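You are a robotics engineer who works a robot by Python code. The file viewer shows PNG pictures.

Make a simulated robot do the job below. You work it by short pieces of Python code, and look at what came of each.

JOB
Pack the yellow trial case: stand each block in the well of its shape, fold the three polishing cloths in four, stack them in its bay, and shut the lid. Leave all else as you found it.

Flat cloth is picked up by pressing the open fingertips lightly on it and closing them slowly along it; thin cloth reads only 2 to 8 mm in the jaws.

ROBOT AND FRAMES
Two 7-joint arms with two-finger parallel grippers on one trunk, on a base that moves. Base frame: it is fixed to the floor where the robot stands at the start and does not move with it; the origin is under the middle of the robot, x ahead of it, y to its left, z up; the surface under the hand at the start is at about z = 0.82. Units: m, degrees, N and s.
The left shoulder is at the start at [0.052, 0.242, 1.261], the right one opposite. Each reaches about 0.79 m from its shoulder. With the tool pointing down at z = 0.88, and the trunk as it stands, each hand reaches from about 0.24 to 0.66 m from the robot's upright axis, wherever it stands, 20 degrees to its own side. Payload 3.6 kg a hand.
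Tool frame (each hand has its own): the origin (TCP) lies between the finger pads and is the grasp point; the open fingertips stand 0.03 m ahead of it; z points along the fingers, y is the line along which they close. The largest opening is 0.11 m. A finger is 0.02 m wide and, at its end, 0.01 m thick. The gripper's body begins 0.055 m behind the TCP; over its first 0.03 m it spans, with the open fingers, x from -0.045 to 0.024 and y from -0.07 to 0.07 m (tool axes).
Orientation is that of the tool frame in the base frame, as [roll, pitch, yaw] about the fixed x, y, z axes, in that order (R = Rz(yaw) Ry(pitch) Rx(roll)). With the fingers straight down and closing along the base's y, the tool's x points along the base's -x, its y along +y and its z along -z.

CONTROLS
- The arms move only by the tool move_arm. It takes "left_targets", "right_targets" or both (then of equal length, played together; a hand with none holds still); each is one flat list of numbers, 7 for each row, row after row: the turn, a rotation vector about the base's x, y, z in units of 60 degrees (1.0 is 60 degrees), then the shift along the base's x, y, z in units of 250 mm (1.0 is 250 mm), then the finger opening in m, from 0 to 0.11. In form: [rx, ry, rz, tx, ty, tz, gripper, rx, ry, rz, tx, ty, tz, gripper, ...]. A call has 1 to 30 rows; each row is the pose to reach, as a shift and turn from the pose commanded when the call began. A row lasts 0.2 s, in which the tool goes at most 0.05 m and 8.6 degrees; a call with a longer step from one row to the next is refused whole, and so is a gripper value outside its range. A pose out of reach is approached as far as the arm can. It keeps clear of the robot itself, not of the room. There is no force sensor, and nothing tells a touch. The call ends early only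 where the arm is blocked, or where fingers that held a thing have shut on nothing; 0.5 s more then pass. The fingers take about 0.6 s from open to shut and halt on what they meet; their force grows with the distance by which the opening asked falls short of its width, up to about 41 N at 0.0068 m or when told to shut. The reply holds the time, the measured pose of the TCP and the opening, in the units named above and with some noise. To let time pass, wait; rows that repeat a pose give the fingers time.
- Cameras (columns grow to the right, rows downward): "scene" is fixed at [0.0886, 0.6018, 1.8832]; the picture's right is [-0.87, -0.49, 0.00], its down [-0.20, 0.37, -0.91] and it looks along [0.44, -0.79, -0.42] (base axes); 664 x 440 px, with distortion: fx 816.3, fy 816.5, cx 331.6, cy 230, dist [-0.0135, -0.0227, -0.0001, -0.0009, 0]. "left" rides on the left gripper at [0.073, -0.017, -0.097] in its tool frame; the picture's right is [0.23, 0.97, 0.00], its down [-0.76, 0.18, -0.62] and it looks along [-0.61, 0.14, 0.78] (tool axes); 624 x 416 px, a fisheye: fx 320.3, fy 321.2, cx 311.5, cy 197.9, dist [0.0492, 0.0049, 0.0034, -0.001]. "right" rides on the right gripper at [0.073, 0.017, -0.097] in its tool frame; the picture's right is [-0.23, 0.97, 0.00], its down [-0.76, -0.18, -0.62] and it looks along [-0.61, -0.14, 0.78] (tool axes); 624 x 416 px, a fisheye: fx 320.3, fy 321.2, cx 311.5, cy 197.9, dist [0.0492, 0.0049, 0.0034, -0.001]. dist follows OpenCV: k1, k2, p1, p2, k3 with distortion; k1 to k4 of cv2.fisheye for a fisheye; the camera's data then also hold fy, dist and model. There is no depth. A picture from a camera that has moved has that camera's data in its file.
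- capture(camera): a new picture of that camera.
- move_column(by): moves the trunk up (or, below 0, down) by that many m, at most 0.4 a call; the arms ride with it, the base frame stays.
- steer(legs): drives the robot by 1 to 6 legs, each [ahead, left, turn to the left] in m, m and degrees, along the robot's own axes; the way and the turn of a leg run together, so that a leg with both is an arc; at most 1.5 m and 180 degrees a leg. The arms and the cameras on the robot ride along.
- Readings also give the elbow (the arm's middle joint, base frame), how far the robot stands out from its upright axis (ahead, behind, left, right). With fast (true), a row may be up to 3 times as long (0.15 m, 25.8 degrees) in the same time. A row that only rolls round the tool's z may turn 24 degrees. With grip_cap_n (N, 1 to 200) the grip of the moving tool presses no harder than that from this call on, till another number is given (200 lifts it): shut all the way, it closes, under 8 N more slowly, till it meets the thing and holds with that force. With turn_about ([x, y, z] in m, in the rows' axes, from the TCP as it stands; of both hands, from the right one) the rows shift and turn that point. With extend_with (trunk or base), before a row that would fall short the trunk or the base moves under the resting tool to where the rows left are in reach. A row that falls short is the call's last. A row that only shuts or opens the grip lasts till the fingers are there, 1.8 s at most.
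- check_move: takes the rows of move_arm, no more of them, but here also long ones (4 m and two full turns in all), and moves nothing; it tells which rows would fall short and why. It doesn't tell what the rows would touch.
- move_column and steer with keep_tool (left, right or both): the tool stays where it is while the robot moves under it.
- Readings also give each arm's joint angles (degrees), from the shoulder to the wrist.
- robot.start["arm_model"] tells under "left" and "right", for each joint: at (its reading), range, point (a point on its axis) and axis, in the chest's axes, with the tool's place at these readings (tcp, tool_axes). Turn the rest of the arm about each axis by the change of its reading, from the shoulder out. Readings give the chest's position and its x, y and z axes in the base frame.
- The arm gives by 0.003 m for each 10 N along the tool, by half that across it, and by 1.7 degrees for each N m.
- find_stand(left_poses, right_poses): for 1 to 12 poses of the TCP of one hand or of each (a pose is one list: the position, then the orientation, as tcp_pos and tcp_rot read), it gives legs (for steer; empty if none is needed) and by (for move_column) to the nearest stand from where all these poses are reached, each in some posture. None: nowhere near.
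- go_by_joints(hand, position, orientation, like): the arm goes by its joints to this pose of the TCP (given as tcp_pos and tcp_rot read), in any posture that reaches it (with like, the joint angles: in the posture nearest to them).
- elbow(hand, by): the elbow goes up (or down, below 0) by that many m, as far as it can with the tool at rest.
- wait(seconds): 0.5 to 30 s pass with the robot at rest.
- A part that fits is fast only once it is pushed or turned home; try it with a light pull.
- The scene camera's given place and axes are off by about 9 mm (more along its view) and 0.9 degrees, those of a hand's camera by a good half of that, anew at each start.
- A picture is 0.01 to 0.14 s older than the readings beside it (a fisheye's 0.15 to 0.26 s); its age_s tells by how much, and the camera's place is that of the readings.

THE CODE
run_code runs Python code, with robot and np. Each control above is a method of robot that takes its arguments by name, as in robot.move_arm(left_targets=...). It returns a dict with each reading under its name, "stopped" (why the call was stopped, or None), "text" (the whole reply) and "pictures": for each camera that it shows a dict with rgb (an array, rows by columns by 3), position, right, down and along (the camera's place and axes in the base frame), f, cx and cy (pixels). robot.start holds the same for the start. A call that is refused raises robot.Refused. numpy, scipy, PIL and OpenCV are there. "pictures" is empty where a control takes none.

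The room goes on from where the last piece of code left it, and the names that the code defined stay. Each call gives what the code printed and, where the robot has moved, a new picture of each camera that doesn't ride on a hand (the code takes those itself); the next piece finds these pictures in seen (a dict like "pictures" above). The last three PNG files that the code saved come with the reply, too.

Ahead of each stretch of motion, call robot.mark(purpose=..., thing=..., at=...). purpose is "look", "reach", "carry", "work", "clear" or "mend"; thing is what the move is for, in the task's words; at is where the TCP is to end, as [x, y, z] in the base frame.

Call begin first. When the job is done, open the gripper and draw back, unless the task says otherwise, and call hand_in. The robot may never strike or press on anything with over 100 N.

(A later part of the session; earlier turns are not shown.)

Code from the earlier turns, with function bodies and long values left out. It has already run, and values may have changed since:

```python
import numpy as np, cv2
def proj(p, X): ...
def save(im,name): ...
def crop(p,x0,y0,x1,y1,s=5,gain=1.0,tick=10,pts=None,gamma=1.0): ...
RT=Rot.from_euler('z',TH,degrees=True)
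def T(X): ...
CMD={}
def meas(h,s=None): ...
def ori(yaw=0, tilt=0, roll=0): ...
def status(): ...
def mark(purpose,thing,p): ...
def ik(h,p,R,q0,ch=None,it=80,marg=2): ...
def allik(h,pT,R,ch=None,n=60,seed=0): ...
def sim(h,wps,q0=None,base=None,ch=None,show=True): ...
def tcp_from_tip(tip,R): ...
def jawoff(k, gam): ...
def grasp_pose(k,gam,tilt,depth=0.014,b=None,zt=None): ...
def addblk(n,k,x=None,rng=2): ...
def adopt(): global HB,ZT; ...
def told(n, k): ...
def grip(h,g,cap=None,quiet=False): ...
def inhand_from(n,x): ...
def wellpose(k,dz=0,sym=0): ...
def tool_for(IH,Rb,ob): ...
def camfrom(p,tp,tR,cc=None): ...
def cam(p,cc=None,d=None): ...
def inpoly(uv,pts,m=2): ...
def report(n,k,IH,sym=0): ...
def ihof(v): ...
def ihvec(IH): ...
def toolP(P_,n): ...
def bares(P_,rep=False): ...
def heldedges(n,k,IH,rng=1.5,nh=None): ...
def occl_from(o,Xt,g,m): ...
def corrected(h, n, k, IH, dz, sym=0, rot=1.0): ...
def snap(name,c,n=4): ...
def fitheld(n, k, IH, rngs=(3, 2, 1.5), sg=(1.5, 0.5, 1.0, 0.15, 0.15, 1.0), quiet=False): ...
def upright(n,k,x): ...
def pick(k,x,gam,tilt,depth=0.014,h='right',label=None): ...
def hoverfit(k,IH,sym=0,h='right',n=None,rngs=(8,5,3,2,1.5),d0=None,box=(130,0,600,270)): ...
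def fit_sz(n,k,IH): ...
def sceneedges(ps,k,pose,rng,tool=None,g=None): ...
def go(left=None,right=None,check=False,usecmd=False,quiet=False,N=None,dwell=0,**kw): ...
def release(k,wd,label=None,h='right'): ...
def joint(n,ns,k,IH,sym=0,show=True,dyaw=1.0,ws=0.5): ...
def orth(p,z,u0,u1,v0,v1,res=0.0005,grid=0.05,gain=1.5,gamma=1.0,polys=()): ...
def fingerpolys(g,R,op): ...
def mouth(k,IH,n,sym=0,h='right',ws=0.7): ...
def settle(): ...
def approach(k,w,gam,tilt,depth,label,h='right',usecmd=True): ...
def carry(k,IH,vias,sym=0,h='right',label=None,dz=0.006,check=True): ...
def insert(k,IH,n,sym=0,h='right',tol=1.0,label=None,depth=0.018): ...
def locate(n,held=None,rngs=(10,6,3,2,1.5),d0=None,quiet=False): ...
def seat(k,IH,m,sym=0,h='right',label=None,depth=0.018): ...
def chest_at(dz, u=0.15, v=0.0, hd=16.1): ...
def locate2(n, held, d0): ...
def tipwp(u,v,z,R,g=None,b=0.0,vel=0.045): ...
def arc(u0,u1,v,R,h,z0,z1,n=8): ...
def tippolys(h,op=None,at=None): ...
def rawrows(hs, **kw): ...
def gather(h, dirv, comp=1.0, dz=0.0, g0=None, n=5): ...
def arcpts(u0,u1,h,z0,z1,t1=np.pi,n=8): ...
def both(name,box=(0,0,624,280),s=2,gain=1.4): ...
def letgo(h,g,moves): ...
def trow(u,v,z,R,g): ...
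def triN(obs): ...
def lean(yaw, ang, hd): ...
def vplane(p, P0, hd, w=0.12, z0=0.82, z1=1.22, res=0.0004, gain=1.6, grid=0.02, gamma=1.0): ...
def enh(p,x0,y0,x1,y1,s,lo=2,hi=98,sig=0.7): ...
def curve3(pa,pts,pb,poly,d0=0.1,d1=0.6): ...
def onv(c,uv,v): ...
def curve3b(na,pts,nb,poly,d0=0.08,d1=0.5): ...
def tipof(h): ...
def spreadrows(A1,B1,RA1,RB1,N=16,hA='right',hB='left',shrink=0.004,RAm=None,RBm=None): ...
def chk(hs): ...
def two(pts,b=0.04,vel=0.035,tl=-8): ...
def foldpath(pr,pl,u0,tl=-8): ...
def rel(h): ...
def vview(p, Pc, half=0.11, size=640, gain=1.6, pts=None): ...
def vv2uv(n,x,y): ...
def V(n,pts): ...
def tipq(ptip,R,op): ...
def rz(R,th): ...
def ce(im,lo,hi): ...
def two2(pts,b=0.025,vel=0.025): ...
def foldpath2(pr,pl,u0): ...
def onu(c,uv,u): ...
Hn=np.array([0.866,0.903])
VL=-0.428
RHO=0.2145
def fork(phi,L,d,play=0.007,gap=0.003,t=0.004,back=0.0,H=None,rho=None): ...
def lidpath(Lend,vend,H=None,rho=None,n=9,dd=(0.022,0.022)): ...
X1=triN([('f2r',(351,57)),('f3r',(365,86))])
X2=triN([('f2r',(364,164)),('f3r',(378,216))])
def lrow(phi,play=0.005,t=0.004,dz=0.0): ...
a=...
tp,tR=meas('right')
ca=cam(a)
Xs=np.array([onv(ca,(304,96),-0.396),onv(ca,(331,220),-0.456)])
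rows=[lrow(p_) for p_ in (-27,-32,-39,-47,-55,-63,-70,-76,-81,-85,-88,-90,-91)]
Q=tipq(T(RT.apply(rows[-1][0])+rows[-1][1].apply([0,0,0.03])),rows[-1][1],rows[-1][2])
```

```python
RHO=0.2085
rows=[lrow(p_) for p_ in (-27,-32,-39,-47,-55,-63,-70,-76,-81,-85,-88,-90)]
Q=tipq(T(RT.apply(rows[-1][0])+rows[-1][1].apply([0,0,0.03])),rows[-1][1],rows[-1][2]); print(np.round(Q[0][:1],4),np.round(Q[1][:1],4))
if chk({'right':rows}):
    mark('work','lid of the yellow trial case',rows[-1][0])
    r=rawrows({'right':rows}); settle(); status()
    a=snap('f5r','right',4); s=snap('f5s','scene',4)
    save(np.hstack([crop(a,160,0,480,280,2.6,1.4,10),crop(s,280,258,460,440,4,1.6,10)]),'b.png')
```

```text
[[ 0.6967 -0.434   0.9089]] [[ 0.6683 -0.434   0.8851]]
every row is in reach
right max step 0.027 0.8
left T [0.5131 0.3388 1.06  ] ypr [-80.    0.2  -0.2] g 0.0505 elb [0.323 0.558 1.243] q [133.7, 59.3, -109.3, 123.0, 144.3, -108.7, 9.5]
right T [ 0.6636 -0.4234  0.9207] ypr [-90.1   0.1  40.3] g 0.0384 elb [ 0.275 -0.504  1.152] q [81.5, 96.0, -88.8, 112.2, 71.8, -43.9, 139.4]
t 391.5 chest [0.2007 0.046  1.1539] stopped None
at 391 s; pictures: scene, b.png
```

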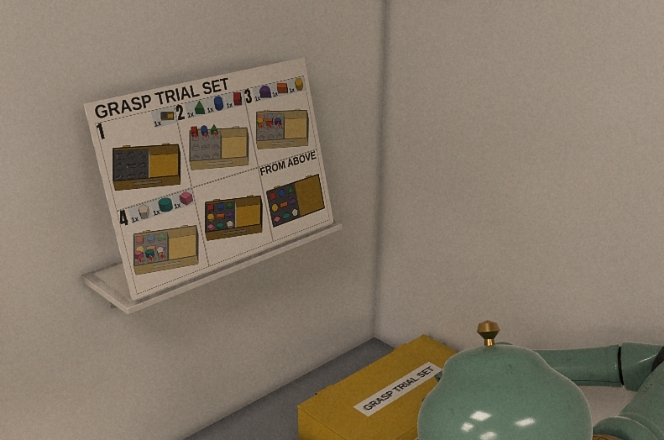

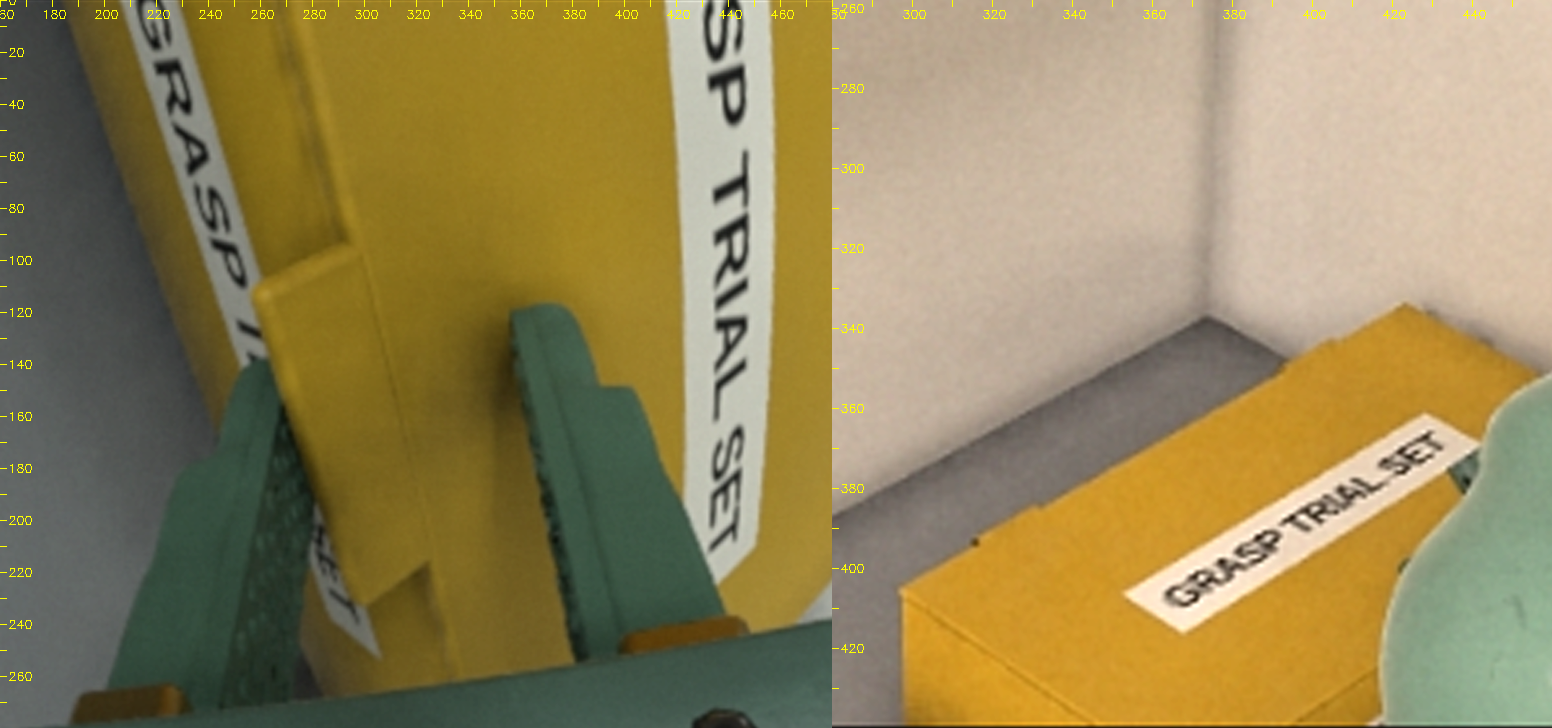

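```python
status()
print(tipof('right'))
print(CMD)
```

```text
left T [0.5131 0.3388 1.06  ] ypr [-80.    0.2  -0.2] g 0.0505 elb [0.323 0.558 1.243] q [133.7, 59.3, -109.3, 123.0, 144.3, -108.7, 9.5]
right T [ 0.6636 -0.4234  0.9207] ypr [-90.1   0.1  40.3] g 0.0384 elb [ 0.275 -0.504  1.152] q [81.5, 96.0, -88.8, 112.2, 71.8, -43.9, 139.4]
t 391.5 chest [0.2007 0.046  1.1539] stopped None
[ 0.6825 -0.424   0.897 ]
{'left': (array([0.5873, 0.1815, 1.0601]), Rotation.from_matrix(array([[ 0.108 ,  0.9941, -0.0037],
                            [ 0.9941, -0.108 , -0.0014],
                            [-0.0017, -0.0035, -1.    ]]))), 'right': (array([ 0.5186, -0.5922,  0.92  ]), Rotation.from_matrix(array([[ 0.279 ,  0.7356,  0.6173],
                            [ 0.9603, -0.2137, -0.1793],
                            [ 0.    ,  0.6428, -0.766 ]])))}
at 391 s; pictures: none, as the robot has not moved
```

```python
W=[tipwp(0.655,-0.424,0.914,ori(-90,0,40),0.05,0.01,0.02),
   tipwp(0.615,-0.405,0.965,ori(-90,0,35),0.055,0.02,0.04),
   tipwp(0.565,-0.35,1.04,ori(-85,0,25),0.06,0.0,0.045)]
ok=go(right=W,check=True)
try: sim('right',W)
except Exception as e: print(e)
```

```text
7 rows: every row is in reach
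sim err 0.0 q [ 85. 105. -57. 133. 120. -94. 150.] elbow [ 0.229 -0.504  1.181] min v -0.505
at 391 s; pictures: scene
```

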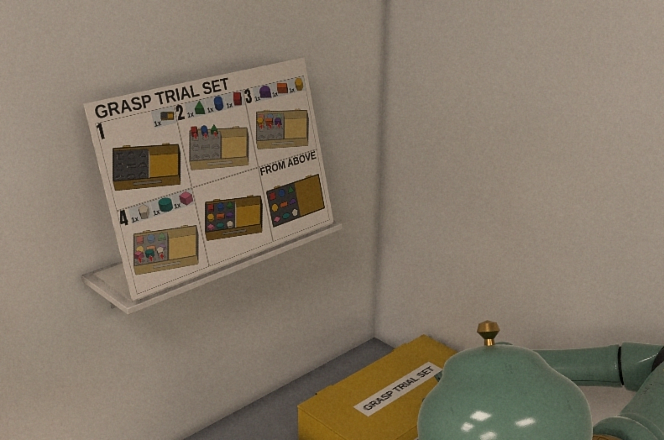

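```python
pe=tcp_from_tip([0.565,-0.35,1.04],ori(-85,0,25))
mark('clear','lid of the yellow trial case',pe)
r=go(right=W)
a=snap('g1r','right',4); s=snap('g1s','scene',4); l=snap('g1l','left',4)
save(crop(a,0,0,624,416,2,1.4,40),'a.png')
save(crop(s,250,300,520,440,4,1.5,20),'b.png')
save(crop(l,0,0,624,416,2,1.4,40),'c.png')
```

```text
left T [0.5131 0.3387 1.0599] ypr [-80.    0.1  -0.2] g 0.0505 elb [0.324 0.559 1.243] q [133.9, 59.3, -109.3, 123.0, 144.5, -108.8, 9.5]
right T [ 0.5523 -0.3518  1.0671] ypr [-84.9   0.2  24.9] g 0.0593 elb [ 0.228 -0.503  1.181] q [84.2, 104.9, -56.4, 132.7, 120.7, -94.5, 149.9]
t 393.3 chest [0.2008 0.0461 1.1531] stopped None
at 393 s; pictures: scene, a.png, b.png, c.png
```

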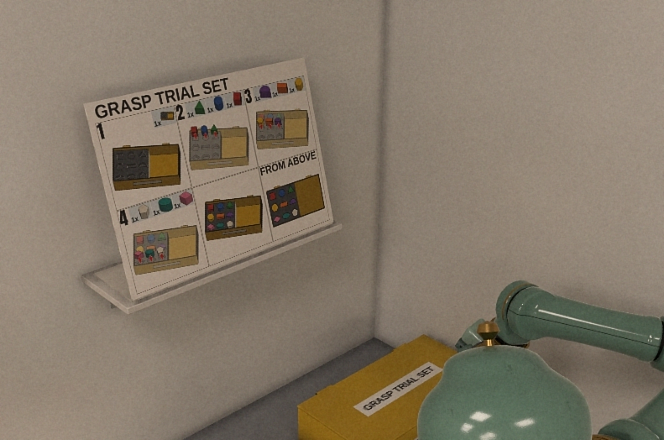

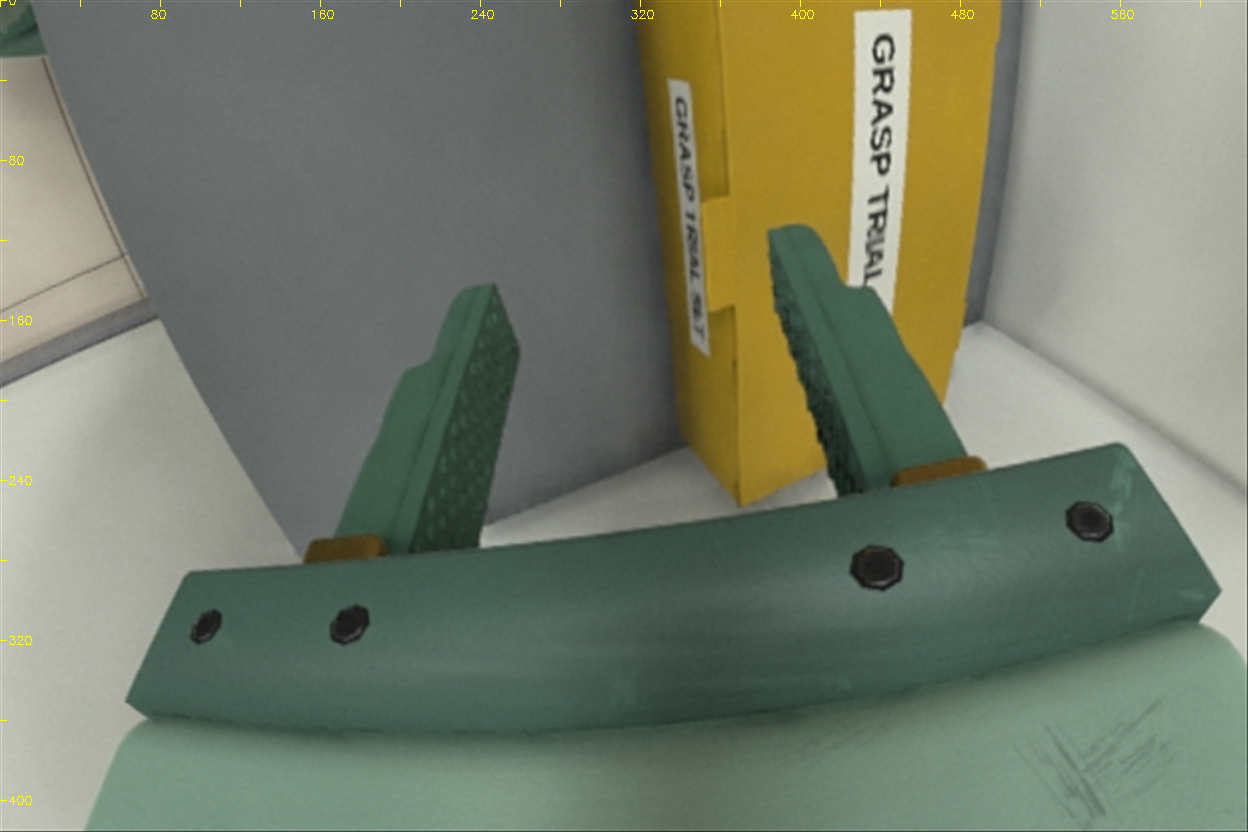

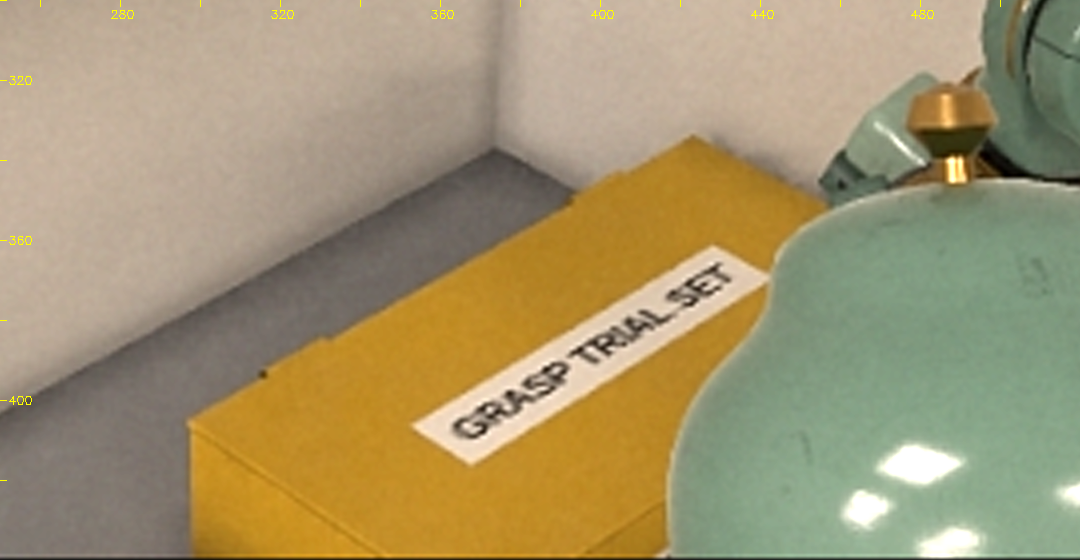

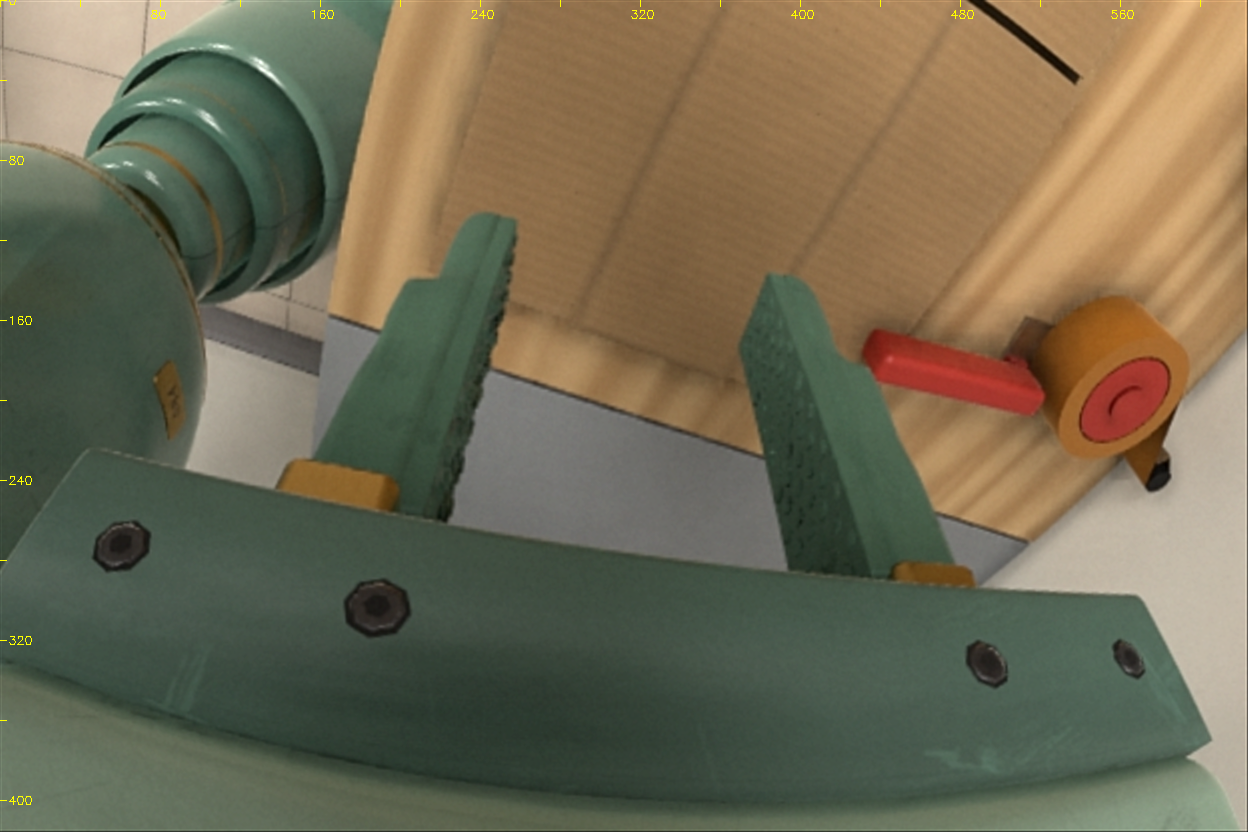

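```python
a=snap('g2r','right',10); s=snap('g2s','scene',10)
save(crop(a,300,0,420,260,5,1.4,20),'a.png')
save(crop(s,285,385,440,440,8,1.7,20),'b.png')
```

```text
at 393 s; pictures: a.png, b.png
```

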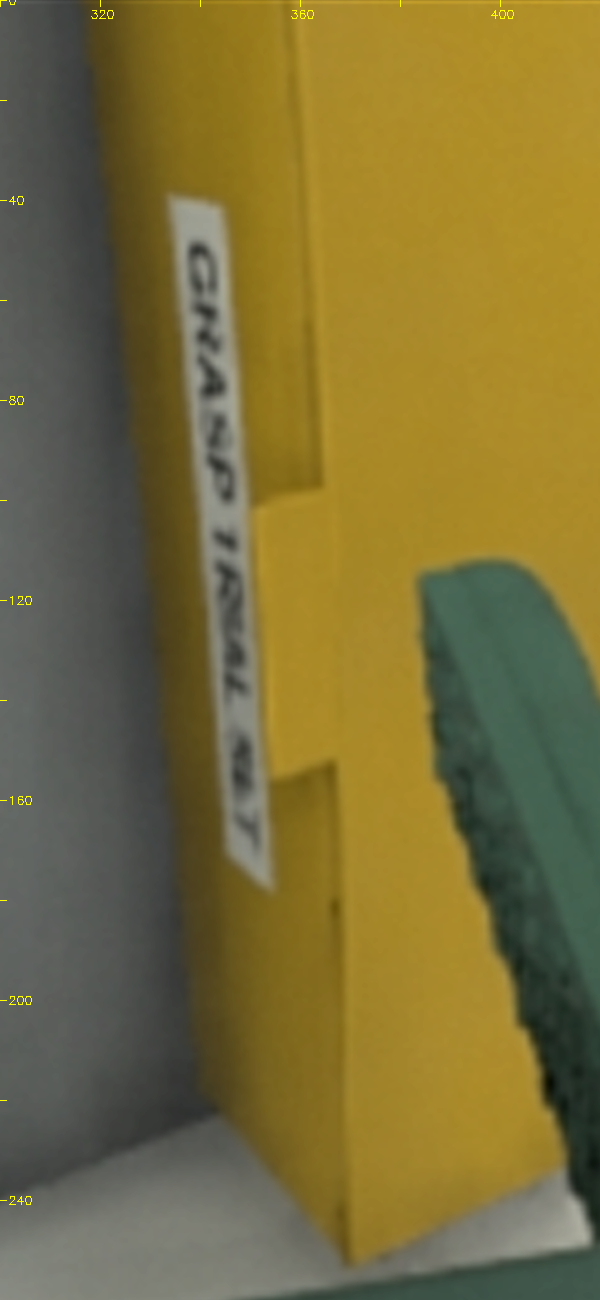

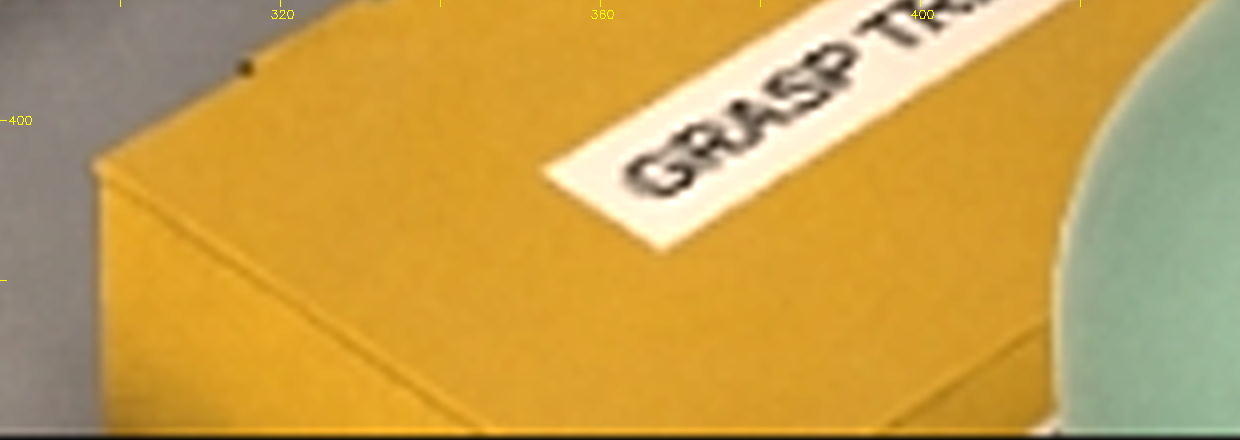

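Request:
hand_in()

```text
Handed in.
```

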